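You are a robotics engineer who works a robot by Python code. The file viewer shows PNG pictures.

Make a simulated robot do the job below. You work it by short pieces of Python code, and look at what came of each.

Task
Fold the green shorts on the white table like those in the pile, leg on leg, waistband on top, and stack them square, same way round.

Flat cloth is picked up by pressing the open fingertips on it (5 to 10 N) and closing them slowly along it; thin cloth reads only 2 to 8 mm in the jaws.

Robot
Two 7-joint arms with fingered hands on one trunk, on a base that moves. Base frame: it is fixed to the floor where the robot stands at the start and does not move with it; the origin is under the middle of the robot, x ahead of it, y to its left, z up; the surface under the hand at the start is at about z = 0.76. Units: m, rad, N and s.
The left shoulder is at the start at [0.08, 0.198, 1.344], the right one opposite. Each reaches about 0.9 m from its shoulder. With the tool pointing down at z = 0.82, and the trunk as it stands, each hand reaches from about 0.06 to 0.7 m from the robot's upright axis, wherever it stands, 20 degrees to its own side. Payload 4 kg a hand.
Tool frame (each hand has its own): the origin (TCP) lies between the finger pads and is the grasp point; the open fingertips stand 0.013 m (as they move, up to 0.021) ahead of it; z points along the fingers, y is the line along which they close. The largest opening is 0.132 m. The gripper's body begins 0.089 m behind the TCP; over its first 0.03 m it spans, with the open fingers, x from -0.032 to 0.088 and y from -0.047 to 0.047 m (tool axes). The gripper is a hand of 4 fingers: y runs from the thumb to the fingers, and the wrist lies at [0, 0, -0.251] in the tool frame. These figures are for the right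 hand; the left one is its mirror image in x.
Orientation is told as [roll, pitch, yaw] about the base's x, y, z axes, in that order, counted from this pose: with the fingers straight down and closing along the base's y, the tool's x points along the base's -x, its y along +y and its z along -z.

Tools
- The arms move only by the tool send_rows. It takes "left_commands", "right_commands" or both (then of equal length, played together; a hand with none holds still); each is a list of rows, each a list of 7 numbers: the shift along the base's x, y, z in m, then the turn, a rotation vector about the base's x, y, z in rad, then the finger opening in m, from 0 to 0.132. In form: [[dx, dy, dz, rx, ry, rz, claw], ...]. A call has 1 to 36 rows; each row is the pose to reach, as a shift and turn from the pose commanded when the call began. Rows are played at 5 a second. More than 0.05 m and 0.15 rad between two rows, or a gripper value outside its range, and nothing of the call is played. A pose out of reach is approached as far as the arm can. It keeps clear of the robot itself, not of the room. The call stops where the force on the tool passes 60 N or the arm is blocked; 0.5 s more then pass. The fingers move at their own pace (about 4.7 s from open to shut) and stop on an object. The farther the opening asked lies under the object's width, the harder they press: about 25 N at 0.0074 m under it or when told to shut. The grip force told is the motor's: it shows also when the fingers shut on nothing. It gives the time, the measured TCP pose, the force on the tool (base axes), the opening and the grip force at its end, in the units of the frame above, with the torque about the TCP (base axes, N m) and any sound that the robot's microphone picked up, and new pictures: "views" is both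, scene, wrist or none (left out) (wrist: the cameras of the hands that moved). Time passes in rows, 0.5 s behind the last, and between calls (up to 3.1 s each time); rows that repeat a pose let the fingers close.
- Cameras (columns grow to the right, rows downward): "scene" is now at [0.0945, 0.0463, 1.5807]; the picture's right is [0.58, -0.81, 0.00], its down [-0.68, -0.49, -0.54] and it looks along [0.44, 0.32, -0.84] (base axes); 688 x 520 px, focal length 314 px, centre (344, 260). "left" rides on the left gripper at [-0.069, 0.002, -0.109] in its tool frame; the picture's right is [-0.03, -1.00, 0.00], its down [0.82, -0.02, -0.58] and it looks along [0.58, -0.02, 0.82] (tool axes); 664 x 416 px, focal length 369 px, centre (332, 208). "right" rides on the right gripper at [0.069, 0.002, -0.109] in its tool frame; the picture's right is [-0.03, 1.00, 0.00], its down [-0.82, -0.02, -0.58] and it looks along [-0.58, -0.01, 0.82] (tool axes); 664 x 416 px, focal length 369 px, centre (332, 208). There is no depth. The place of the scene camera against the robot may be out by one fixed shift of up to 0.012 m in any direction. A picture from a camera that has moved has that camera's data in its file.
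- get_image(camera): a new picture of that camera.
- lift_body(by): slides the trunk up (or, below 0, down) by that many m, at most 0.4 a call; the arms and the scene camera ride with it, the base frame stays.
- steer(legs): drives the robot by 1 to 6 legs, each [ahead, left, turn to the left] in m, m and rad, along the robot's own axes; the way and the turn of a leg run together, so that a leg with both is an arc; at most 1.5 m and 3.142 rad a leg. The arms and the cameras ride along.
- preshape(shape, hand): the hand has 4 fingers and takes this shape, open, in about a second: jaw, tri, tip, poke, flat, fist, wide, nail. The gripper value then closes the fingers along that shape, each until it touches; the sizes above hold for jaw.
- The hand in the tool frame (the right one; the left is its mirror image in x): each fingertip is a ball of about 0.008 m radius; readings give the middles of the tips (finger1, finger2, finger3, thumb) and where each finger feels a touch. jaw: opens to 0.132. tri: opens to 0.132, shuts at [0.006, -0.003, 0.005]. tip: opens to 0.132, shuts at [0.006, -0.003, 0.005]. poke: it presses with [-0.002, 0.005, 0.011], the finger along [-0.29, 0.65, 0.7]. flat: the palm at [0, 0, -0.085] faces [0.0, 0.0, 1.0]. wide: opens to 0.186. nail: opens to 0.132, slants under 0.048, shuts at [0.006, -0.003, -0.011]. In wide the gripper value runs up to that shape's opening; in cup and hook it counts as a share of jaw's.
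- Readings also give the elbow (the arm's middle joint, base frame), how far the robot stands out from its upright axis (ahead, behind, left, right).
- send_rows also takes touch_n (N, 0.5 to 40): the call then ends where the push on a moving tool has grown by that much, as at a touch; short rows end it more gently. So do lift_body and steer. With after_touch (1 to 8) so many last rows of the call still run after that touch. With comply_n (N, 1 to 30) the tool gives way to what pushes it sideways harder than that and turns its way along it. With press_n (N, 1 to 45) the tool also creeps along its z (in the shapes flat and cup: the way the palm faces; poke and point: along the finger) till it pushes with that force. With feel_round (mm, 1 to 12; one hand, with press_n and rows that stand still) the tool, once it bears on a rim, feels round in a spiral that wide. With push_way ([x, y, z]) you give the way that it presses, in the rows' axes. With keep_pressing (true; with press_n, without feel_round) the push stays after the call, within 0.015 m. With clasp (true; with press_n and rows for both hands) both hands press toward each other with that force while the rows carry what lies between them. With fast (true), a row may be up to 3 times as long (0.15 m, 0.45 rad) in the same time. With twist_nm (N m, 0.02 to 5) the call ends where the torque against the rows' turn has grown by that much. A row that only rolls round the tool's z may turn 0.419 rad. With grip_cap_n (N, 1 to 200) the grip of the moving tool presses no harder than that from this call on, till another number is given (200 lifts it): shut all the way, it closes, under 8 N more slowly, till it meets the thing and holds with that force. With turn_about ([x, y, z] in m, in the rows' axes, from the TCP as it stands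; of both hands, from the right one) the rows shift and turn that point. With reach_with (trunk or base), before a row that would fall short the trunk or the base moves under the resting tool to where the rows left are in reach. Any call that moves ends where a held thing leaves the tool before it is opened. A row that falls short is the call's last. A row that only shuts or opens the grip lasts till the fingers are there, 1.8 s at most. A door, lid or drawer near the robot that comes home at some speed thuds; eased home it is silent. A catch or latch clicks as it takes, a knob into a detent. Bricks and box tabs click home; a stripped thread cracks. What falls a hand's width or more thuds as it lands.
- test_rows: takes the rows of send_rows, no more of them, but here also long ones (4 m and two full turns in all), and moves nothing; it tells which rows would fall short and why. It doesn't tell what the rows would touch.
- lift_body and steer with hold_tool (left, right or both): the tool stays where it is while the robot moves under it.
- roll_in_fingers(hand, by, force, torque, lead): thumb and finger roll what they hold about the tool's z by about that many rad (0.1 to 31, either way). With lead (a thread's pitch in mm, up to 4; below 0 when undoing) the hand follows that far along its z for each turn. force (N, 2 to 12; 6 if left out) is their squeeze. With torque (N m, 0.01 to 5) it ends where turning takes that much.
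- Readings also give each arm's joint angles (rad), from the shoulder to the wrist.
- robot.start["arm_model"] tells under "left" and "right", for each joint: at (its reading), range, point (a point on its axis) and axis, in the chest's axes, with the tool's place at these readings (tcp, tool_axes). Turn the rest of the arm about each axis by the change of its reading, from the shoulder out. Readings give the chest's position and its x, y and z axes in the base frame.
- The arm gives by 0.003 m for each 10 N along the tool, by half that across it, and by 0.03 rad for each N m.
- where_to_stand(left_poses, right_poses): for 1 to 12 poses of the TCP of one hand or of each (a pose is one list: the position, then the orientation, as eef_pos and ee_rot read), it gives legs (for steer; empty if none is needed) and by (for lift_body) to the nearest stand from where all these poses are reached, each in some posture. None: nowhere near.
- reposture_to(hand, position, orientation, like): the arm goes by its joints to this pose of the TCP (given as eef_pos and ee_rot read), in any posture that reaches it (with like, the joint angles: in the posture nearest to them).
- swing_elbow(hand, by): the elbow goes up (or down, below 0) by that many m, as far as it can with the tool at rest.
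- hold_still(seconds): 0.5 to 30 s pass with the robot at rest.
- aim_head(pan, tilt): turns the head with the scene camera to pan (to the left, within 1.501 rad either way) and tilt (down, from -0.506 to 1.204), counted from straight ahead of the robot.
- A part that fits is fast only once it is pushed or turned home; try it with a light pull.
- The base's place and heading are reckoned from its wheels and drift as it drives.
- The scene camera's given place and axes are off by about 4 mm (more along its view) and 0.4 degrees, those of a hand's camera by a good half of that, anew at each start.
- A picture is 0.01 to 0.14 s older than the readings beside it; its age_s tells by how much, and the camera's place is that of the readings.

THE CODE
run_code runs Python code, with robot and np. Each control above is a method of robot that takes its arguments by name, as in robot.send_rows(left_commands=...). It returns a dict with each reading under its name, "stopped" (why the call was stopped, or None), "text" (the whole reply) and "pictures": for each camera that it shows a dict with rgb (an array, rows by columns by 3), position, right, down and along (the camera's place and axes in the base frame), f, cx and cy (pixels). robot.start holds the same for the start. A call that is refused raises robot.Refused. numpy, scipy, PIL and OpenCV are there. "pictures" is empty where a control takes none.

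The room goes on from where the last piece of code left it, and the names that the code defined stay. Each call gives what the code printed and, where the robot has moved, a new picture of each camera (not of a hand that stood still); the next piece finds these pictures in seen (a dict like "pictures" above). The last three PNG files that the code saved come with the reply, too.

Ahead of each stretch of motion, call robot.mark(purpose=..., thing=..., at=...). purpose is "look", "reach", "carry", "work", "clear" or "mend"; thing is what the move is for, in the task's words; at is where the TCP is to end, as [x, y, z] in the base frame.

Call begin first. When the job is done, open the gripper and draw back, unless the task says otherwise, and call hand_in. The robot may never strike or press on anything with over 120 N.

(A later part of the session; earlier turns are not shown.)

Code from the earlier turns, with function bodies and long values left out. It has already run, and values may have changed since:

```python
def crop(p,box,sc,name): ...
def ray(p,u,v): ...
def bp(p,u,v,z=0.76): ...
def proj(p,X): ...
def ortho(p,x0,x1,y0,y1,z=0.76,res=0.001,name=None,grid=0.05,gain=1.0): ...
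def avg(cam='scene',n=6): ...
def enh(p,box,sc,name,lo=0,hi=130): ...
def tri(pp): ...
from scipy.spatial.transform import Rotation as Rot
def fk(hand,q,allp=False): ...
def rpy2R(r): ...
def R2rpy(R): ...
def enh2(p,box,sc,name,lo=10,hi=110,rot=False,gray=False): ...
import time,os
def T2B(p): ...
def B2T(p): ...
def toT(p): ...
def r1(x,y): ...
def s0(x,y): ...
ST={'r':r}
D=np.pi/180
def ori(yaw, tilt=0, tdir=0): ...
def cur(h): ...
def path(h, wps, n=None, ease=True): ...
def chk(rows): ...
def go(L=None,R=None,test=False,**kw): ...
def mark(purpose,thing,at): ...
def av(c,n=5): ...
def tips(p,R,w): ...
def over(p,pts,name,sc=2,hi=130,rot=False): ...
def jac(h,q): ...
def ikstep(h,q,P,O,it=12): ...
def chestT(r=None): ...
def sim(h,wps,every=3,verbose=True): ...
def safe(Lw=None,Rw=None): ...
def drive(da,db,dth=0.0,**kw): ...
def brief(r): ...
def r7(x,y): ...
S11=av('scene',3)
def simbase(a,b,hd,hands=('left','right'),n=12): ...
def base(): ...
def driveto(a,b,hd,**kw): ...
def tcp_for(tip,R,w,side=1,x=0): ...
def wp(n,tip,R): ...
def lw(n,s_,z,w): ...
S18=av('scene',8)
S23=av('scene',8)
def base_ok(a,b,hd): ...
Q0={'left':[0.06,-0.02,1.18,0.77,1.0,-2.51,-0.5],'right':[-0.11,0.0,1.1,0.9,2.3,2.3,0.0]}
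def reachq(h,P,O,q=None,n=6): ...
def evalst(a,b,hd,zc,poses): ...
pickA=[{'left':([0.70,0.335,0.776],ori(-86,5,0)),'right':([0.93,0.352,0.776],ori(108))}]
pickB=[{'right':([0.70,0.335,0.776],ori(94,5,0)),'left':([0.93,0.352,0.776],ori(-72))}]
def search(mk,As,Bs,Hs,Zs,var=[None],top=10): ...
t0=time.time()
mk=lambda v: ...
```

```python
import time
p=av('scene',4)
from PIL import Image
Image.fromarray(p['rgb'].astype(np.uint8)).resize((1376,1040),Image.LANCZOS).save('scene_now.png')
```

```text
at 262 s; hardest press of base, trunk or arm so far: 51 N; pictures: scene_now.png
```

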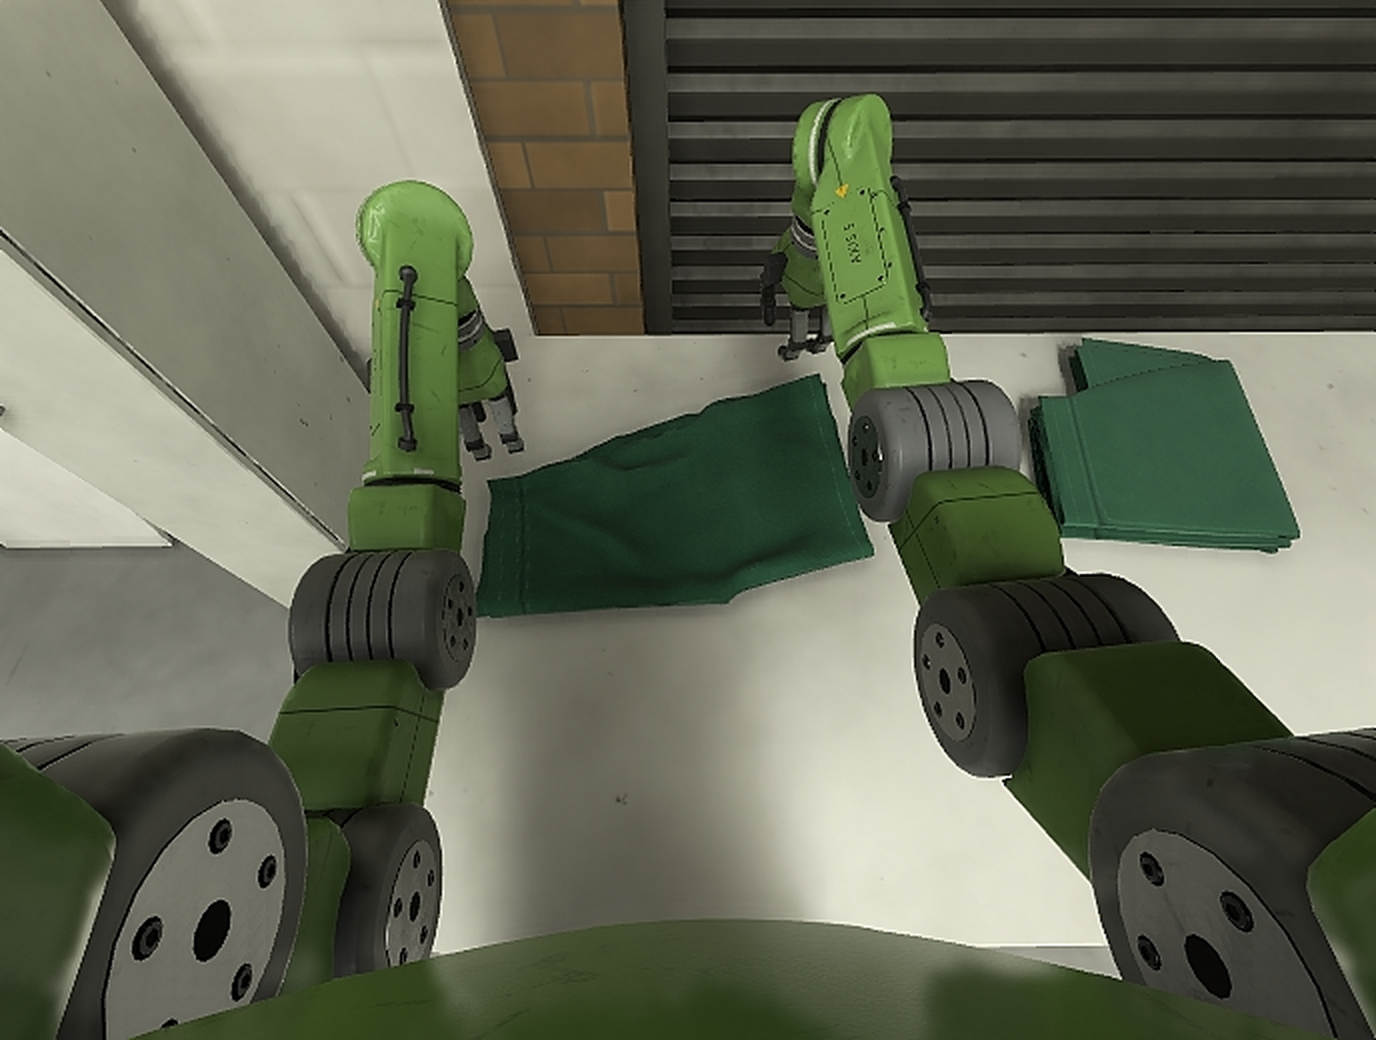

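```python
print(base(),chestT()[0]); 
for h in('left','right'): print(h,np.round(ST['r'][h+'_joint angles'],2),cur(h)[0].round(3))
am=robot.start['arm_model']
print(am['left'])
ortho(p,0.6,1.12,0.0,0.66,z=0.768,res=0.0006,name='o1.png',gain=1.8)
ortho(p,0.68,1.12,-0.52,-0.05,z=0.795,res=0.0005,name='o2.png',gain=1.5)
```

```text
(np.float64(0.31665396911806126), np.float64(0.32938748282498215), -0.4010704565915766) [0.322231   0.32867565 1.2375    ]
left [ 0.06 -0.02  1.2   0.75  0.99 -2.51 -1.94] [0.865 0.55  0.86 ]
right [-0.1   0.73  0.44  0.63  2.47  2.05 -0.88] [1.014 0.195 0.861]
{'at': [0.62657, -0.33563, 1.51861, 0.79901, 1.07565, -2.61538, 2.02022], 'range': [[-1.8675, 1.8675], [-1.15192, 2.16421], [-0.45379, 1.65806], [0.03491, 2.56563], [-2.86234, 2.86234], [-2.86234, 2.86234], [-3.00197, 3.00197]], 'point': [[0.0782, 0.1963, 0.1004], [0.0784, 0.1964, 0.0004], [0.0338, 0.1641, -0.1583], [0.1708, 0.2633, -0.1882], [0.2549, 0.3242, -0.182], [0.4089, 0.4357, -0.0988], [0.409, 0.4359, -0.1688]], 'axis': [[-0.0012, -0.0008, 1.0], [0.5864, -0.81, 0.0], [0.5864, -0.81, 0.0], [0.5864, -0.81, 0.0], [-0.742, -0.5372, -0.4011], [-0.3775, -0.7811, 0.4974], [-0.0019, -0.0026, 1.0]], 'slides': [False, False, False, False, False, False, False], 'tcp': [0.4094, 0.4363, -0.3501], 'tool_axes': [[-1.0, 0.0004, -0.0019], [0.0004, 1.0, 0.0026], [0.0019, 0.0026, -1.0]]}
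at 262 s; hardest press of base, trunk or arm so far: 51 N; pictures: o1.png, o2.png
```

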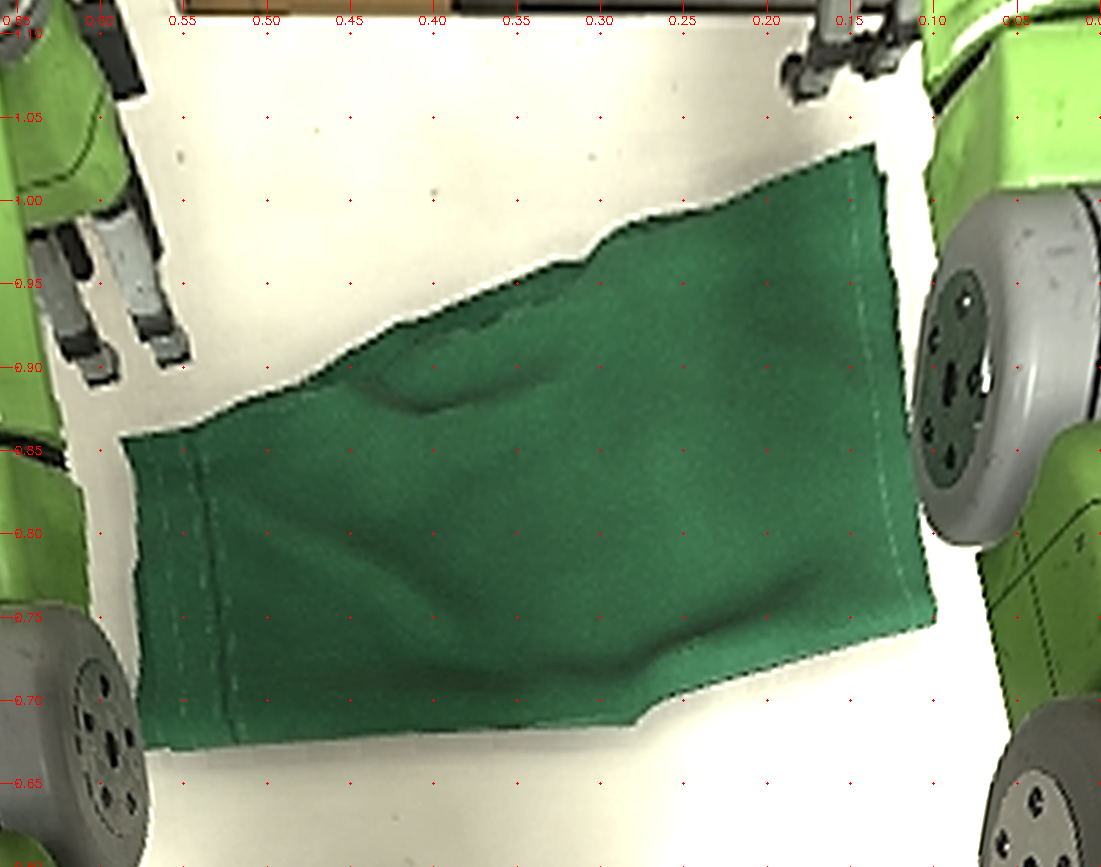

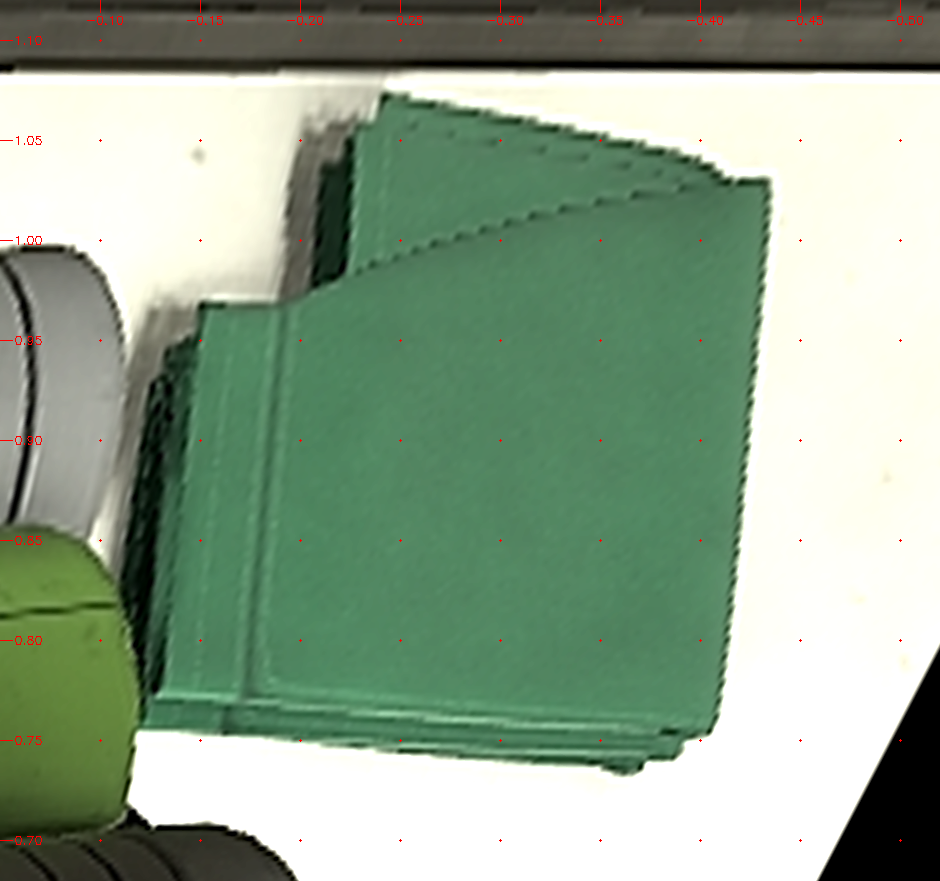

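```python
def tl(R,deg,tdir):
    ax=np.array([np.sin(tdir*D),-np.cos(tdir*D),0]);return Rot.from_rotvec(ax*deg*D).as_matrix()@R
def mkplace(v):
    fw,sl=v
    RL=tl(ori(-96,fw,-6),sl,84);RR=tl(ori(98),sl,84)
    return [{'left':((0.79,-0.17,1.04),RL),'right':((1.015,-0.195,1.04),RR)},
            {'left':((0.775,-0.29,0.94),RL),'right':((1.005,-0.315,0.94),RR)},
            {'left':((0.765,-0.385,0.83),RL),'right':((0.995,-0.41,0.83),RR)}]
t0=time.time()
res=search(mkplace,[0.29,0.33],[-0.36,-0.41,-0.45],[10,20,30],[1.24,1.34],var=[(10,0),(25,0),(10,15)],top=15)
print(time.time()-t0)
```

```text
[0.131, (25, 0), 0.33, -0.36, 20, 1.34, 0.032, 0.11, 0.05, 0.86, 0.44]
[0.124, (25, 0), 0.29, -0.36, 30, 1.34, 0.093, 0.11, 0.06, 0.68, 0.41]
[0.107, (25, 0), 0.33, -0.36, 20, 1.24, 0.066, 0.11, 0.05, 1.22, 0.35]
[0.1, (10, 15), 0.33, -0.45, 20, 1.34, 0.07, 0.03, 0.05, 0.7, 0.75]
[0.093, (10, 0), 0.33, -0.36, 20, 1.34, 0.076, 0.11, 0.05, 0.71, 0.44]
[0.09, (25, 0), 0.29, -0.36, 30, 1.24, 0.099, 0.11, 0.06, 0.73, 0.34]
[0.087, (10, 15), 0.29, -0.45, 30, 1.34, 0.122, 0.04, 0.06, 0.53, 0.78]
[0.086, (10, 15), 0.29, -0.45, 30, 1.24, 0.127, 0.04, 0.06, 0.47, 0.48]
[0.084, (10, 0), 0.29, -0.36, 30, 1.34, 0.128, 0.11, 0.06, 0.39, 0.41]
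[0.082, (10, 15), 0.33, -0.41, 20, 1.34, 0.071, 0.07, 0.05, 0.59, 0.74]
[0.071, (10, 0), 0.29, -0.36, 30, 1.24, 0.136, 0.11, 0.06, 0.43, 0.34]
[0.07, (10, 15), 0.33, -0.36, 10, 1.34, 0.051, 0.12, 0.08, 0.69, 0.76]
[0.07, (10, 15), 0.29, -0.41, 30, 1.34, 0.127, 0.07, 0.06, 0.44, 0.69]
[0.068, (10, 15), 0.29, -0.41, 30, 1.24, 0.133, 0.07, 0.06, 0.39, 0.54]
[0.063, (10, 15), 0.33, -0.36, 20, 1.34, 0.077, 0.11, 0.05, 0.47, 0.58]
3.1049838066101074
at 262 s; hardest press of base, trunk or arm so far: 51 N; pictures: none, as the robot has not moved
```

```python
print(Q0)
def mkA(v):
    fw,sl,sr=v
    RL=tl(ori(-96,fw,-6),sl,84);RR=tl(ori(98),sr,84)
    return [{'left':((0.79,-0.17,1.04),RL),'right':((1.015,-0.195,1.04),RR)},
            {'left':((0.775,-0.29,0.94),RL),'right':((1.005,-0.315,0.94),RR)},
            {'left':((0.765,-0.385,0.83),RL),'right':((0.995,-0.41,0.83),RR)}]
def mkB(v):
    fw,sl,sr=v
    RR=tl(ori(84,fw,-6),sr,84);RL=tl(ori(-110),sl,84)
    return [{'right':((0.79,-0.17,1.04),RR),'left':((1.015,-0.195,1.04),RL)},
            {'right':((0.775,-0.29,0.94),RR),'left':((1.005,-0.315,0.94),RL)},
            {'right':((0.765,-0.385,0.83),RR),'left':((0.995,-0.41,0.83),RL)}]
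t0=time.time()
print('A');res=search(mkA,[0.25,0.29,0.33],[-0.3,-0.36,-0.41,-0.45],[20,30,40],[1.24,1.34,1.42],var=[(35,0,0),(25,10,15),(35,10,15),(20,-10,10)],top=12)
print(time.time()-t0)
print('B');res=search(mkB,[0.25,0.29,0.33],[-0.25,-0.17,-0.09,0.0],[-20,-30,-40],[1.24,1.34,1.42],var=[(10,0,0),(25,0,0),(20,-15,-10)],top=12)
print(time.time()-t0)
```

```text
{'left': [0.06, -0.02, 1.18, 0.77, 1.0, -2.51, -0.5], 'right': [-0.11, 0.0, 1.1, 0.9, 2.3, 2.3, 0.0]}
A
[0.188, (20, -10, 10), 0.33, -0.41, 20, 1.34, 0.039, 0.07, 0.05, 0.95, 0.52]
[0.187, (35, 0, 0), 0.29, -0.36, 30, 1.42, 0.071, 0.11, 0.06, 0.73, 0.36]
[0.177, (20, -10, 10), 0.29, -0.41, 30, 1.34, 0.091, 0.07, 0.06, 0.67, 0.48]
[0.172, (20, -10, 10), 0.33, -0.41, 20, 1.24, 0.071, 0.07, 0.05, 1.42, 0.51]
[0.169, (20, -10, 10), 0.29, -0.36, 20, 1.34, 0.07, 0.13, 0.09, 0.68, 0.47]
[0.167, (20, -10, 10), 0.25, -0.41, 40, 1.34, 0.144, 0.08, 0.07, 0.48, 0.4]
[0.166, (35, 0, 0), 0.33, -0.3, 20, 1.42, 0.032, 0.17, 0.05, 0.78, 0.4]
[0.166, (35, 10, 15), 0.29, -0.45, 30, 1.34, 0.072, 0.04, 0.06, 1.0, 0.78]
[0.164, (35, 10, 15), 0.33, -0.45, 20, 1.24, 0.031, 0.03, 0.05, 1.34, 0.47]
[0.164, (20, -10, 10), 0.33, -0.36, 20, 1.34, 0.044, 0.11, 0.05, 0.87, 0.54]
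[0.16, (20, -10, 10), 0.29, -0.41, 30, 1.24, 0.097, 0.07, 0.06, 0.7, 0.47]
[0.157, (20, -10, 10), 0.33, -0.3, 20, 1.42, 0.043, 0.17, 0.05, 0.61, 0.71]
10.266567468643188
B
[0.05, (20, -15, -10), 0.29, -0.17, -30, 1.24, 0.092, 0.23, 0.06, 0.26, 0.91]
[0.026, (20, -15, -10), 0.33, -0.25, -20, 1.24, 0.06, 0.18, 0.05, 0.4, 1.08]
[0.024, (25, 0, 0), 0.33, -0.25, -20, 1.24, 0.047, 0.18, 0.05, 0.36, 1.33]
[0.023, (10, 0, 0), 0.33, -0.25, -20, 1.24, 0.068, 0.18, 0.05, 0.36, 1.0]
[0.022, (20, -15, -10), 0.29, -0.25, -20, 1.24, 0.08, 0.17, 0.09, 0.29, 0.96]
[0.016, (20, -15, -10), 0.33, -0.25, -20, 1.34, 0.071, 0.18, 0.05, 0.25, 1.07]
[0.014, (25, 0, 0), 0.29, -0.25, -30, 1.24, 0.09, 0.15, 0.06, 0.29, 1.06]
[0.014, (25, 0, 0), 0.25, -0.25, -40, 1.24, 0.129, 0.17, 0.07, 0.29, 0.8]
[0.013, (20, -15, -10), 0.29, -0.25, -30, 1.24, 0.105, 0.15, 0.06, 0.42, 0.86]
[0.012, (10, 0, 0), 0.25, -0.25, -40, 1.24, 0.163, 0.17, 0.07, 0.29, 0.51]
[0.01, (20, -15, -10), 0.25, -0.25, -40, 1.24, 0.143, 0.17, 0.07, 0.44, 0.61]
[0.008, (10, 0, 0), 0.29, -0.25, -30, 1.24, 0.12, 0.15, 0.06, 0.29, 0.78]
17.784568071365356
at 262 s; hardest press of base, trunk or arm so far: 51 N; pictures: none, as the robot has not moved
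```

```python
print('wall-floor',bp(p,20,273,0).round(3),bp(p,80,273,0).round(3))
def seq(keys,q0=None,n=5,verbose=True):
    # keys: (label,(a,b,hd,zc),(PL,RL),(PR,RR)); first key is the start
    qs=dict(q0) if q0 else {h:np.array(ST['r'][h+'_joint angles']) for h in('left','right')}
    out=[]
    for k0,k1 in zip(keys[:-1],keys[1:]):
        dm=9;cl=9;em=0
        for s_ in np.linspace(0,1,n+1)[1:]:
            B=np.array(k0[1])*(1-s_)+np.array(k1[1])*s_;Rc=Rot.from_euler('z',B[2]*D).as_matrix();c=np.array([B[0],B[1],B[3]]);S=[]
            for i,h in((2,'left'),(3,'right')):
                P=np.array(k0[i][0])*(1-s_)+np.array(k1[i][0])*s_
                O=Rot.from_rotvec(Rot.from_matrix(k1[i][1]@k0[i][1].T).as_rotvec()*s_).as_matrix()@k0[i][1]
                Pc=Rc.T@(P-c);Oc=Rc.T@O
                q,e,pt=ikstep(h,qs[h],Pc,Oc,5);qs[h]=q;em=max(em,e);cl=min(cl,max(pt[2][0]+0.04,abs(pt[2][1])-0.24))
                k=[pt[2],pt[3],pt[4],pt[5],Pc-0.11*Oc[:,2]];S.append(np.concatenate([np.linspace(k[j],k[j+1],8) for j in range(4)]))
            d=np.linalg.norm(S[0][:,None]-S[1][None],axis=2).min();dm=min(dm,d)
        out.append((dm,cl,em,d))
        if verbose: print('%-10s arm %.3f (end %.3f) col %.3f err %.4f'%(k1[0],dm,d,cl,em),qs['left'].round(2),qs['right'].round(2))
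    return out,qs
def ride(pose,B0,B1):
    R=Rot.from_euler('z',(B1[2]-B0[2])*D).as_matrix()
    return (R@(np.array(pose[0])-np.array([B0[0],B0[1],B0[3]]))+np.array([B1[0],B1[1],B1[3]]),R@pose[1])
B0=(*base(),chestT()[0][2]);L0=cur('left')[:2];R0=cur('right')[:2]
def pickkeys(B1,yl=-266):
    return [('s',B1,ride(L0,B0,B1),ride(R0,B0,B1)),
      ('near',B1,((0.693,0.335,0.775),ori(yl)),((0.96,0.27,0.86),ori(112,7,30))),
      ('far',B1,((0.70,0.335,0.785),ori(yl,25,4)),((0.92,0.357,0.775),ori(108))),
      ('shut',B1,((0.70,0.335,0.785),ori(yl,25,4)),((0.90,0.35,0.775),ori(108))),
      ('lift',B1,((0.70,0.335,0.90),ori(yl,35,4)),((0.90,0.35,0.90),ori(108)))]
for B1 in [(0.28,0.08,35,1.2375),(0.32,0.12,25,1.2375),(0.30,0.08,30,1.2375),(0.28,0.12,30,1.2375),(0.26,0.08,40,1.2375)]:
    print(B1,np.round(base_ok(*B1[:3]),3));seq(pickkeys(B1))
```

```text
wall-floor [1.14  1.999 0.   ] [1.138 1.688 0.   ]
(0.28, 0.08, 35, 1.2375) [0.199 0.059]
near       arm 0.197 (end 0.197) col 0.105 err 0.0000 [-0.51  0.02  0.88  0.89  0.81 -2.25 -2.37] [ 0.06  0.56  0.54  0.77  2.37  2.18 -0.6 ]
far        arm 0.189 (end 0.200) col 0.075 err 0.0000 [-0.5  -0.3   0.82  1.38  0.56 -1.76 -2.64] [-0.1   1.06 -0.02  0.4   2.61  1.73 -0.14]
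shut       arm 0.183 (end 0.183) col 0.075 err 0.0000 [-0.5  -0.3   0.82  1.38  0.56 -1.76 -2.64] [-0.11  0.81  0.2   0.57  2.52  1.91 -0.21]
lift       arm 0.184 (end 0.187) col 0.059 err 0.0000 [-0.49 -0.42  1.    1.59  0.64 -1.9  -2.57] [-0.11  0.74  0.53  0.58  2.26  2.36 -0.48]
(0.32, 0.12, 25, 1.2375) [0.176 0.049]
near       arm 0.195 (end 0.195) col 0.066 err 0.0000 [-0.43 -0.35  1.09  1.11  0.86 -2.33 -2.22] [-0.11  0.45  0.63  0.84  2.33  2.26 -0.65]
far        arm 0.187 (end 0.191) col 0.032 err 0.0000 [-0.45 -0.61  0.89  1.62  0.51 -1.76 -2.52] [-0.28  0.81  0.19  0.57  2.52  1.92 -0.22]
shut       arm 0.179 (end 0.179) col 0.032 err 0.0000 [-0.45 -0.61  0.89  1.62  0.51 -1.76 -2.52] [-0.29  0.65  0.31  0.68  2.47  2.02 -0.26]
lift       arm 0.180 (end 0.183) col 0.018 err 0.0000 [-0.46 -0.73  1.05  1.85  0.55 -1.89 -2.46] [-0.29  0.62  0.64  0.66  2.18  2.47 -0.55]
(0.3, 0.08, 30, 1.2375) [0.201 0.054]
near       arm 0.202 (end 0.202) col 0.091 err 0.0000 [-0.42 -0.16  0.98  1.    0.85 -2.3  -2.33] [-0.06  0.57  0.53  0.77  2.37  2.18 -0.57]
far        arm 0.195 (end 0.210) col 0.052 err 0.0000 [-0.41 -0.45  0.85  1.5   0.57 -1.77 -2.64] [-0.21  1.15 -0.11  0.34  2.64  1.66 -0.08]
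shut       arm 0.190 (end 0.190) col 0.052 err 0.0000 [-0.41 -0.45  0.85  1.5   0.57 -1.77 -2.64] [-0.23  0.83  0.2   0.51  2.54  1.88 -0.16]
lift       arm 0.191 (end 0.195) col 0.036 err 0.0000 [-0.4  -0.56  1.02  1.72  0.64 -1.91 -2.57] [-0.23  0.76  0.55  0.52  2.29  2.32 -0.42]
(0.28, 0.12, 30, 1.2375) [0.161 0.074]
near       arm 0.188 (end 0.188) col 0.096 err 0.0000 [-0.51 -0.08  0.95  0.93  0.82 -2.27 -2.26] [ 0.02  0.54  0.56  0.78  2.37  2.19 -0.65]
far        arm 0.178 (end 0.185) col 0.063 err 0.0000 [-0.53 -0.39  0.86  1.43  0.51 -1.76 -2.52] [-0.14  0.94  0.09  0.48  2.57  1.82 -0.22]
shut       arm 0.172 (end 0.172) col 0.063 err 0.0000 [-0.53 -0.39  0.86  1.43  0.51 -1.76 -2.52] [-0.15  0.74  0.25  0.61  2.5   1.96 -0.28]
lift       arm 0.173 (end 0.176) col 0.049 err 0.0000 [-0.54 -0.5   1.03  1.64  0.56 -1.9  -2.46] [-0.15  0.69  0.57  0.61  2.23  2.4  -0.55]
(0.26, 0.08, 40, 1.2375) [0.209 0.065]
near       arm 0.191 (end 0.191) col 0.112 err 0.0000 [-0.59  0.22  0.75  0.78  0.76 -2.17 -2.42] [ 0.18  0.57  0.54  0.76  2.38  2.18 -0.63]
far        arm 0.182 (end 0.191) col 0.098 err 0.0000 [-0.58 -0.15  0.76  1.26  0.55 -1.73 -2.65] [ 0.02  1.02  0.02  0.43  2.6   1.76 -0.18]
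shut       arm 0.176 (end 0.176) col 0.098 err 0.0000 [-0.58 -0.15  0.76  1.26  0.55 -1.73 -2.65] [ 0.01  0.79  0.21  0.58  2.52  1.93 -0.25]
lift       arm 0.177 (end 0.180) col 0.082 err 0.0000 [-0.58 -0.26  0.94  1.47  0.63 -1.87 -2.59] [ 0.01  0.73  0.54  0.59  2.25  2.37 -0.52]
at 262 s; hardest press of base, trunk or arm so far: 51 N; pictures: none, as the robot has not moved
```

```python
def allkeys(B1,B2,fw=35,yl=-266,sl=0,sr=0):
    K=pickkeys(B1,yl)
    Bl=(*B1[:3],B2[3]);dz=B2[3]-B1[3]
    K.append(('trunk',Bl,((0.70,0.335,1.07),ori(yl,fw,4)),((0.90,0.35,1.07),ori(108))))
    K.append(('drive',B2,ride(K[-1][2],Bl,B2),ride(K[-1][3],Bl,B2)))
    RL=tl(ori(yl-10,fw,-6),sl,84);RR=tl(ori(98),sr,84)
    K.append(('over',B2,((0.802,-0.15,1.04),RL),((0.995,-0.17,1.04),RR)))
    K.append(('mid',B2,((0.794,-0.27,0.93),RL),((0.987,-0.29,0.93),RR)))
    K.append(('end',B2,((0.786,-0.375,0.825),RL),((0.979,-0.395,0.825),RR)))
    return K
B1=(0.28,0.08,35,1.2375)
for B2,fw in [((0.29,-0.36,30,1.42),35),((0.29,-0.40,30,1.38),35),((0.29,-0.40,30,1.38),45),((0.29,-0.42,30,1.40),40),((0.27,-0.40,35,1.40),40),((0.31,-0.42,25,1.40),40)]:
    K=allkeys(B1,B2,fw)
    print(B2,fw,np.round(base_ok(*B2[:3]),3),'after drive',K[6][2][0].round(3),K[6][3][0].round(3))
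    o,q=seq(K[:5],verbose=False);seq(K[4:],q)
```

```text
(0.29, -0.36, 30, 1.42) 35 [0.114 0.064] after drive [ 0.731 -0.143  1.07 ] [ 0.931 -0.145  1.07 ]
trunk      arm 0.187 (end 0.189) col 0.059 err 0.0000 [-0.49 -0.42  0.96  1.59  0.62 -1.85 -2.6 ] [-0.11  0.74  0.5   0.6   2.28  2.32 -0.45]
drive      arm 0.189 (end 0.189) col 0.058 err 0.0000 [-0.49 -0.42  0.96  1.59  0.62 -1.85 -2.6 ] [-0.11  0.74  0.5   0.6   2.28  2.32 -0.45]
over       arm 0.190 (end 0.206) col 0.066 err 0.0000 [-0.48 -0.15  0.83  1.34  0.6  -1.7  -2.76] [-0.02  1.13  0.05  0.41  2.51  1.95 -0.23]
mid        arm 0.170 (end 0.170) col 0.096 err 0.0000 [-0.79 -0.1   0.61  1.21  0.27 -1.32 -2.6 ] [ 0.16  0.69  0.23  0.65  2.52  1.91 -0.39]
end        arm 0.165 (end 0.180) col 0.112 err 0.0000 [-1.03  0.19  0.32  0.86 -0.05 -0.96 -2.34] [ 0.34  0.68  0.05  0.58  2.68  1.56 -0.42]
(0.29, -0.4, 30, 1.38) 35 [0.08  0.064] after drive [ 0.731 -0.183  1.07 ] [ 0.931 -0.185  1.07 ]
trunk      arm 0.184 (end 0.184) col 0.059 err 0.0000 [-0.49 -0.41  1.06  1.58  0.69 -1.99 -2.52] [-0.11  0.76  0.59  0.54  2.2   2.44 -0.53]
drive      arm 0.183 (end 0.184) col 0.060 err 0.0000 [-0.49 -0.41  1.06  1.58  0.69 -1.99 -2.52] [-0.11  0.76  0.59  0.54  2.2   2.44 -0.53]
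over       arm 0.188 (end 0.214) col 0.067 err 0.0370 [-0.39 -0.13  0.91  1.33  0.72 -1.83 -2.77] [-0.07  1.43 -0.24  0.29  2.56  1.85 -0.12]
mid        arm 0.228 (end 0.234) col 0.094 err 0.0313 [-0.69 -0.15  0.7   1.29  0.39 -1.46 -2.66] [ 0.09  1.41 -0.31  0.2   2.66  1.56 -0.15]
end        arm 0.238 (end 0.257) col 0.102 err 0.0550 [-0.94  0.03  0.46  1.04  0.08 -1.11 -2.45] [ 0.23  1.27 -0.31  0.2   2.66  1.41 -0.22]
(0.29, -0.4, 30, 1.38) 45 [0.08  0.064] after drive [ 0.731 -0.183  1.07 ] [ 0.931 -0.185  1.07 ]
trunk      arm 0.190 (end 0.199) col 0.048 err 0.0000 [-0.49 -0.49  0.94  1.76  0.56 -1.7  -2.67] [-0.11  0.76  0.59  0.54  2.2   2.44 -0.53]
drive      arm 0.199 (end 0.199) col 0.048 err 0.0000 [-0.49 -0.49  0.94  1.76  0.56 -1.7  -2.67] [-0.11  0.76  0.59  0.54  2.2   2.44 -0.53]
over       arm 0.205 (end 0.237) col 0.054 err 0.0370 [-0.36 -0.23  0.83  1.49  0.66 -1.58 -2.91] [-0.07  1.43 -0.24  0.29  2.56  1.85 -0.12]
mid        arm 0.257 (end 0.270) col 0.081 err 0.0313 [-0.69 -0.24  0.62  1.41  0.27 -1.19 -2.74] [ 0.09  1.41 -0.31  0.2   2.66  1.56 -0.15]
end        arm 0.274 (end 0.274) col 0.093 err 0.0550 [-0.97 -0.03  0.39  1.12 -0.12 -0.87 -2.4 ] [ 0.23  1.27 -0.31  0.2   2.66  1.41 -0.22]
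(0.29, -0.42, 30, 1.4) 40 [0.062 0.064] after drive [ 0.731 -0.203  1.07 ] [ 0.931 -0.205  1.07 ]
trunk      arm 0.189 (end 0.195) col 0.053 err 0.0000 [-0.49 -0.46  0.95  1.68  0.59 -1.78 -2.63] [-0.11  0.75  0.55  0.57  2.24  2.38 -0.49]
drive      arm 0.194 (end 0.195) col 0.053 err 0.0000 [-0.49 -0.46  0.95  1.68  0.59 -1.78 -2.63] [-0.11  0.75  0.55  0.57  2.24  2.38 -0.49]
over       arm 0.202 (end 0.240) col 0.059 err 0.0223 [-0.32 -0.17  0.82  1.4   0.7  -1.65 -2.92] [-0.1   1.35 -0.11  0.31  2.54  1.87 -0.12]
mid        arm 0.207 (end 0.207) col 0.087 err 0.0188 [-0.64 -0.2   0.62  1.34  0.34 -1.26 -2.78] [ 0.06  1.   -0.21  0.78  2.52  1.91 -0.3 ]
end        arm 0.199 (end 0.206) col 0.096 err 0.0000 [-0.91 -0.    0.39  1.06 -0.01 -0.92 -2.5 ] [ 0.23  0.87 -0.27  0.76  2.65  1.63 -0.33]
(0.27, -0.4, 35, 1.4) 40 [0.082 0.069] after drive [ 0.69  -0.145  1.07 ] [ 0.89 -0.13  1.07]
trunk      arm 0.189 (end 0.195) col 0.053 err 0.0000 [-0.49 -0.46  0.95  1.68  0.59 -1.78 -2.63] [-0.11  0.75  0.55  0.57  2.24  2.38 -0.49]
drive      arm 0.195 (end 0.195) col 0.053 err 0.0000 [-0.49 -0.46  0.95  1.68  0.59 -1.78 -2.63] [-0.11  0.75  0.55  0.57  2.24  2.38 -0.49]
over       arm 0.198 (end 0.231) col 0.064 err 0.0526 [-0.47 -0.04  0.78  1.28  0.64 -1.6  -2.9 ] [ 0.04  1.5  -0.32  0.22  2.67  1.75 -0.04]
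mid        arm 0.191 (end 0.191) col 0.109 err 0.0005 [-0.75 -0.05  0.58  1.2   0.31 -1.22 -2.76] [ 0.21  0.86  0.01  0.72  2.51  1.95 -0.37]
end        arm 0.185 (end 0.195) col 0.116 err 0.0000 [-1.    0.18  0.32  0.9  -0.04 -0.86 -2.5 ] [ 0.38  0.79 -0.1   0.67  2.65  1.63 -0.4 ]
(0.31, -0.42, 25, 1.4) 40 [0.06  0.059] after drive [ 0.768 -0.242  1.07 ] [ 0.967 -0.262  1.07 ]
trunk      arm 0.189 (end 0.195) col 0.053 err 0.0000 [-0.49 -0.46  0.95  1.68  0.59 -1.78 -2.63] [-0.11  0.75  0.55  0.57  2.24  2.38 -0.49]
drive      arm 0.194 (end 0.195) col 0.052 err 0.0000 [-0.49 -0.46  0.95  1.68  0.59 -1.78 -2.63] [-0.11  0.75  0.55  0.57  2.24  2.38 -0.49]
over       arm 0.203 (end 0.245) col 0.054 err 0.0235 [-0.22 -0.31  0.86  1.53  0.72 -1.69 -2.91] [-0.21  1.36 -0.12  0.29  2.56  1.84 -0.08]
mid        arm 0.243 (end 0.259) col 0.065 err 0.0127 [-0.57 -0.33  0.65  1.47  0.34 -1.28 -2.75] [-0.05  1.4  -0.35  0.16  2.73  1.44 -0.06]
end        arm 0.261 (end 0.266) col 0.077 err 0.0255 [-0.87 -0.14  0.42  1.18 -0.03 -0.96 -2.44] [ 0.1   1.25 -0.35  0.16  2.74  1.27 -0.13]
at 262 s; hardest press of base, trunk or arm so far: 51 N; pictures: none, as the robot has not moved
```

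```python
mark('reach','green shorts',(0.928,0.37,0.86))
r=driveto(0.28,0.08,35)
for h in('left','right'): print(h,cur(h)[0].round(3),np.round(ST['r'][h+'_joint angles'],2))
print(chestT()[0])
p=av('scene',4)
ortho(p,0.6,1.12,0.0,0.66,z=0.768,res=0.0006,name='o1.png',gain=1.8)
pr=av('right',3)
ortho(pr,0.7,1.1,0.2,0.65,z=0.768,res=0.0005,name='o2.png',gain=1.5)
```

```text
left [0.6048 0.5716 0.8605] F [-0.1  2.1  0.4] w 0.0328 g 0.0 | right [0.9296 0.3657 0.8609] F [-0.5  0.2  0.1] w 0.0338 g 0.1 | t 264.3 None []
[ 0.282  0.081 34.435]
left [0.605 0.572 0.86 ] [ 0.06 -0.02  1.2   0.76  0.99 -2.5  -1.94]
right [0.93  0.366 0.861] [-0.1   0.73  0.44  0.63  2.47  2.05 -0.88]
[0.28469273 0.08014582 1.2376    ]
at 264 s; hardest press of base, trunk or arm so far: 51 N; pictures: scene, right, left, o1.png, o2.png
```

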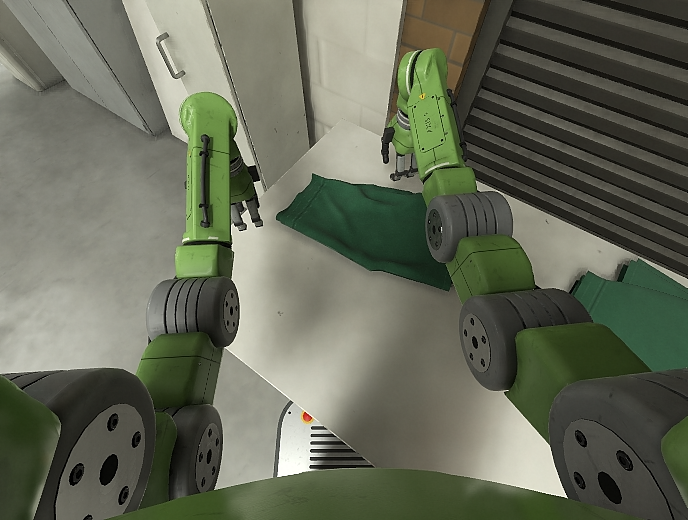

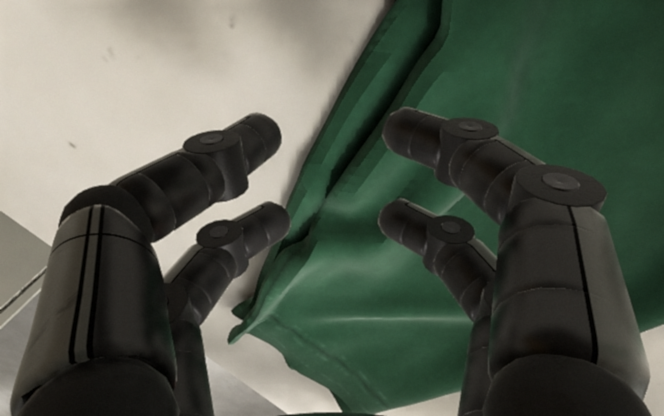

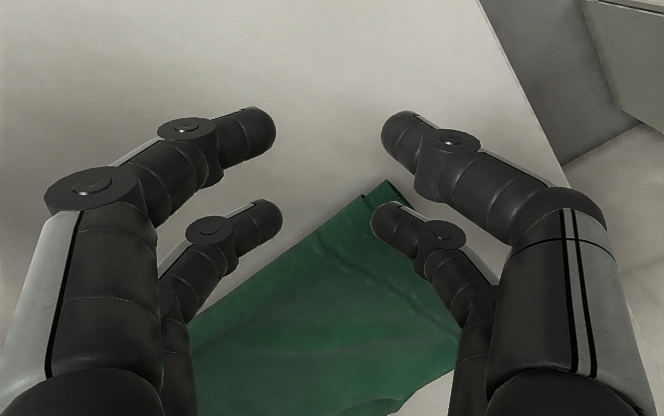

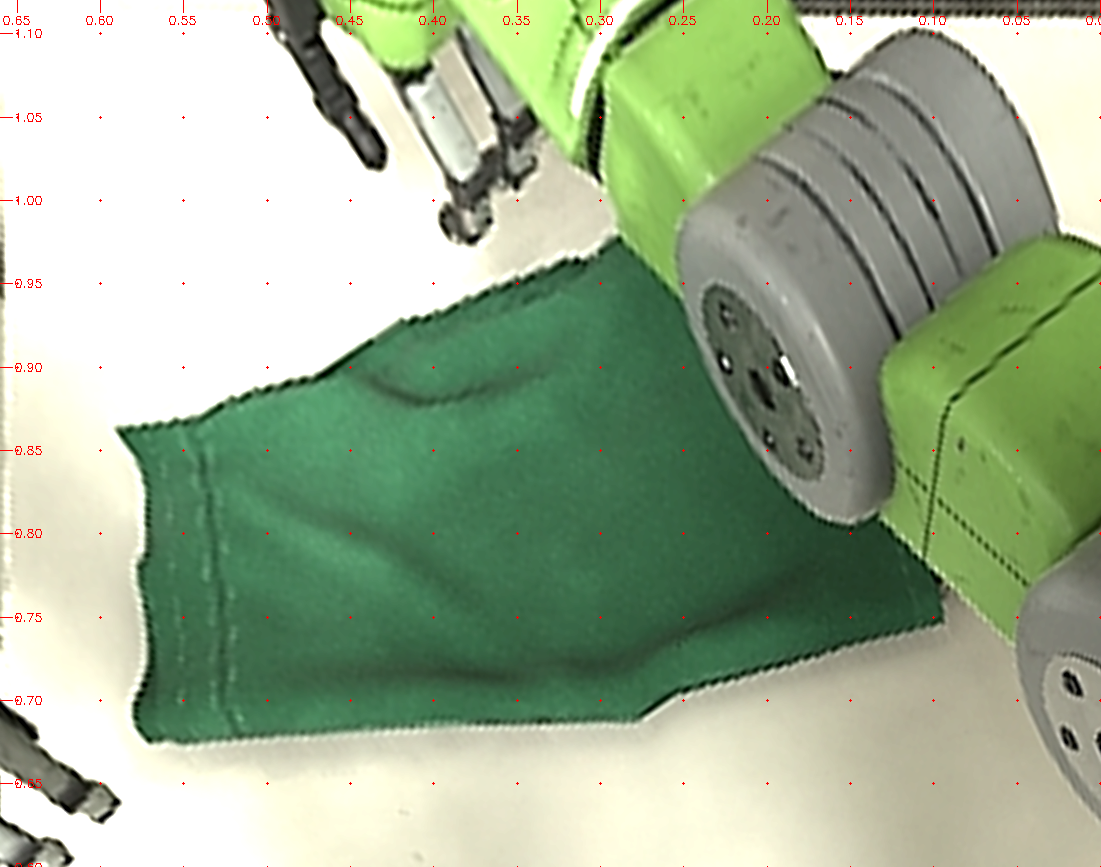

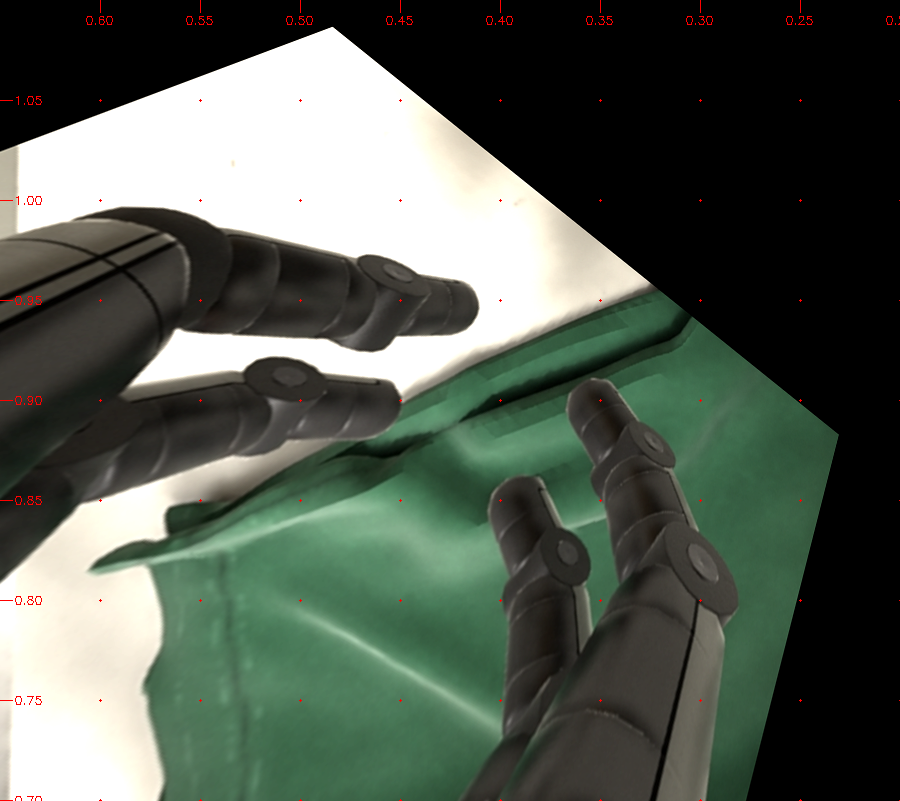

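```python
B1=(*base(),chestT()[0][2]);L0=cur('left')[:2];R0=cur('right')[:2]
for lab,Rp in [('stay',R0),('pre',((0.925,0.355,0.82),ori(110))),('pinched',((0.905,0.35,0.775),ori(110))),('aside',((0.95,0.33,0.84),ori(112,5,40))),('aside2',((0.94,0.35,0.84),ori(112,8,100)))]:
    print(lab);seq([('s',B1,L0,R0),('near',B1,((0.693,0.335,0.775),ori(-266,3,4)),Rp)])
pl=av('left',3)
ortho(pl,0.55,0.9,0.25,0.65,z=0.768,res=0.0005,name='o2.png',gain=1.5)
enh2(pr,(200,0,520,260),3,'e1.png',10,150,0,False) if False else None
Image.fromarray(np.clip(pr['rgb'][0:300,180:520]*1.8,0,255).astype(np.uint8)).resize((1020,900),Image.LANCZOS).save('e1.png')
```

```text
stay
near       arm 0.148 (end 0.148) col 0.098 err 0.0000 [-0.5  -0.05  0.89  0.97  0.78 -2.21 -2.39] [-0.1   0.74  0.42  0.62  2.47  2.04 -0.88]
pre
near       arm 0.147 (end 0.147) col 0.098 err 0.0000 [-0.5  -0.05  0.89  0.97  0.78 -2.21 -2.39] [-0.1   0.95  0.16  0.49  2.5   1.96 -0.29]
pinched
near       arm 0.136 (end 0.136) col 0.098 err 0.0000 [-0.5  -0.05  0.89  0.97  0.78 -2.21 -2.39] [-0.12  0.84  0.17  0.55  2.53  1.89 -0.24]
aside
near       arm 0.169 (end 0.169) col 0.098 err 0.0000 [-0.5  -0.05  0.89  0.97  0.78 -2.21 -2.39] [-0.04  0.78  0.33  0.63  2.47  2.02 -0.42]
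aside2
near       arm 0.175 (end 0.175) col 0.098 err 0.0000 [-0.5  -0.05  0.89  0.97  0.78 -2.21 -2.39] [-0.03  0.86  0.25  0.58  2.61  2.   -0.4 ]
at 264 s; hardest press of base, trunk or arm so far: 51 N; pictures: o2.png, e1.png
```

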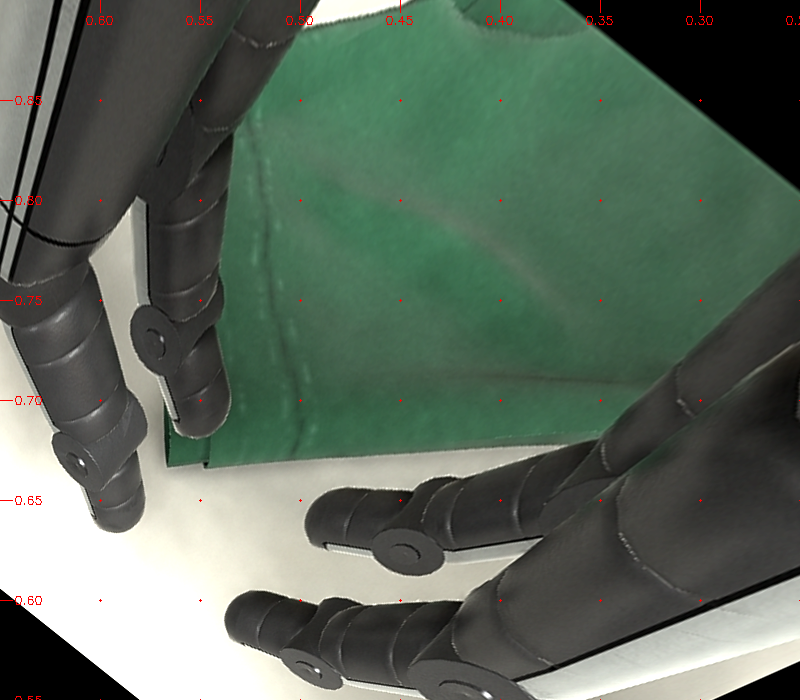

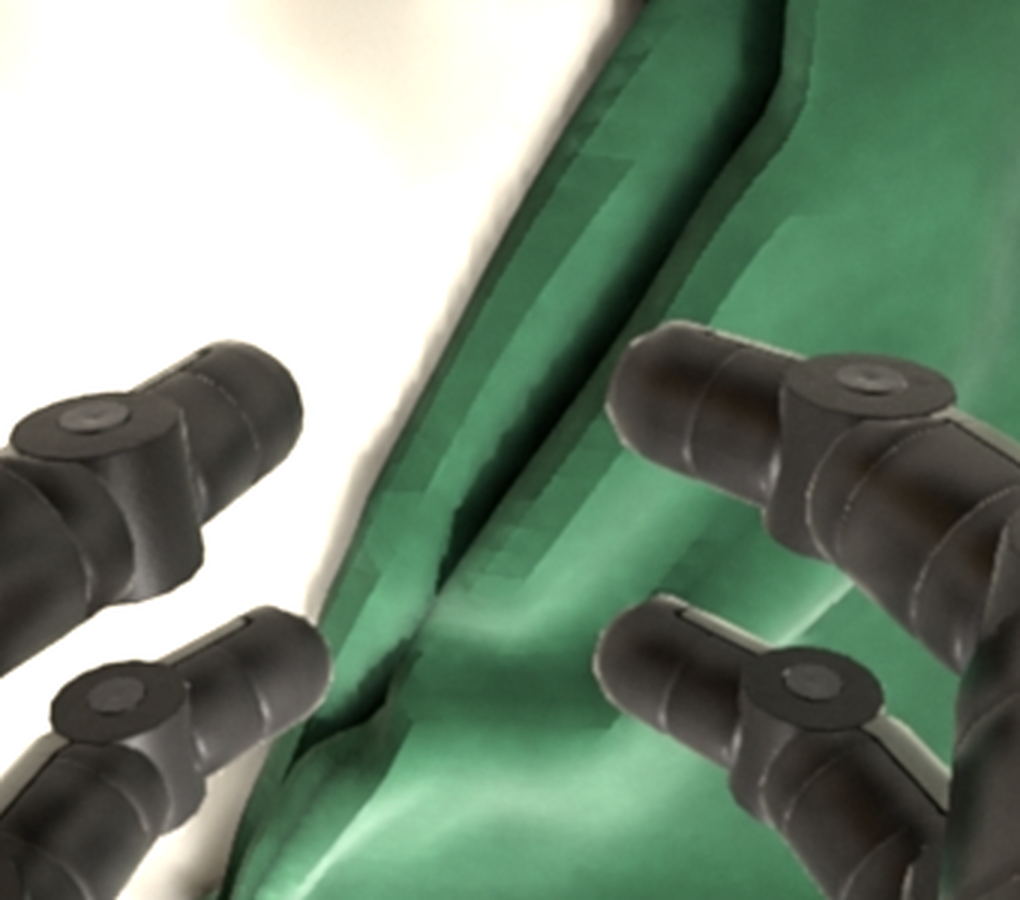

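```python
Lw=[(7,(0.68,0.38,0.835),ori(-256,2,4),0.044),(11,(0.697,0.334,0.798),ori(-266,2.5,4),0.048)]
Rw=[(11,(0.935,0.352,0.83),ori(110,5,80),0.064)]
if safe(Lw,Rw):
    mark('reach','green shorts, near end of the cross fold',(0.697,0.334,0.798))
    r=go(Lw,Rw)
    pl=av('left',3);pr=av('right',3)
    ortho(pl,0.6,0.85,0.15,0.42,z=0.766,res=0.0003,name='o1.png',gain=1.6)
    ortho(pr,0.82,1.05,0.25,0.52,z=0.766,res=0.0003,name='o2.png',gain=1.6)
```

```text
left column clearance 0.098 ik err 0.0000 lowest elbow 1.00 end q [-0.5  -0.04  0.96  0.95  0.84 -2.29 -2.34]
right column clearance 0.232 ik err 0.0000 lowest elbow 1.08 end q [-0.07  0.84  0.26  0.59  2.54  1.99 -0.33]
arm to arm 0.155
{'left_commands': (np.float64(0.037), np.float64(0.112)), 'right_commands': (np.float64(0.004), np.float64(0.069))}
left [0.6972 0.3344 0.7977] F [-0.2  0.9  1.5] w 0.046 g 0.0 | right [0.9351 0.3525 0.8302] F [0.  0.  0.4] w 0.0632 g 0.0 | t 267.6 None []
at 268 s; hardest press of base, trunk or arm so far: 51 N; pictures: scene, right, left, o1.png, o2.png
```

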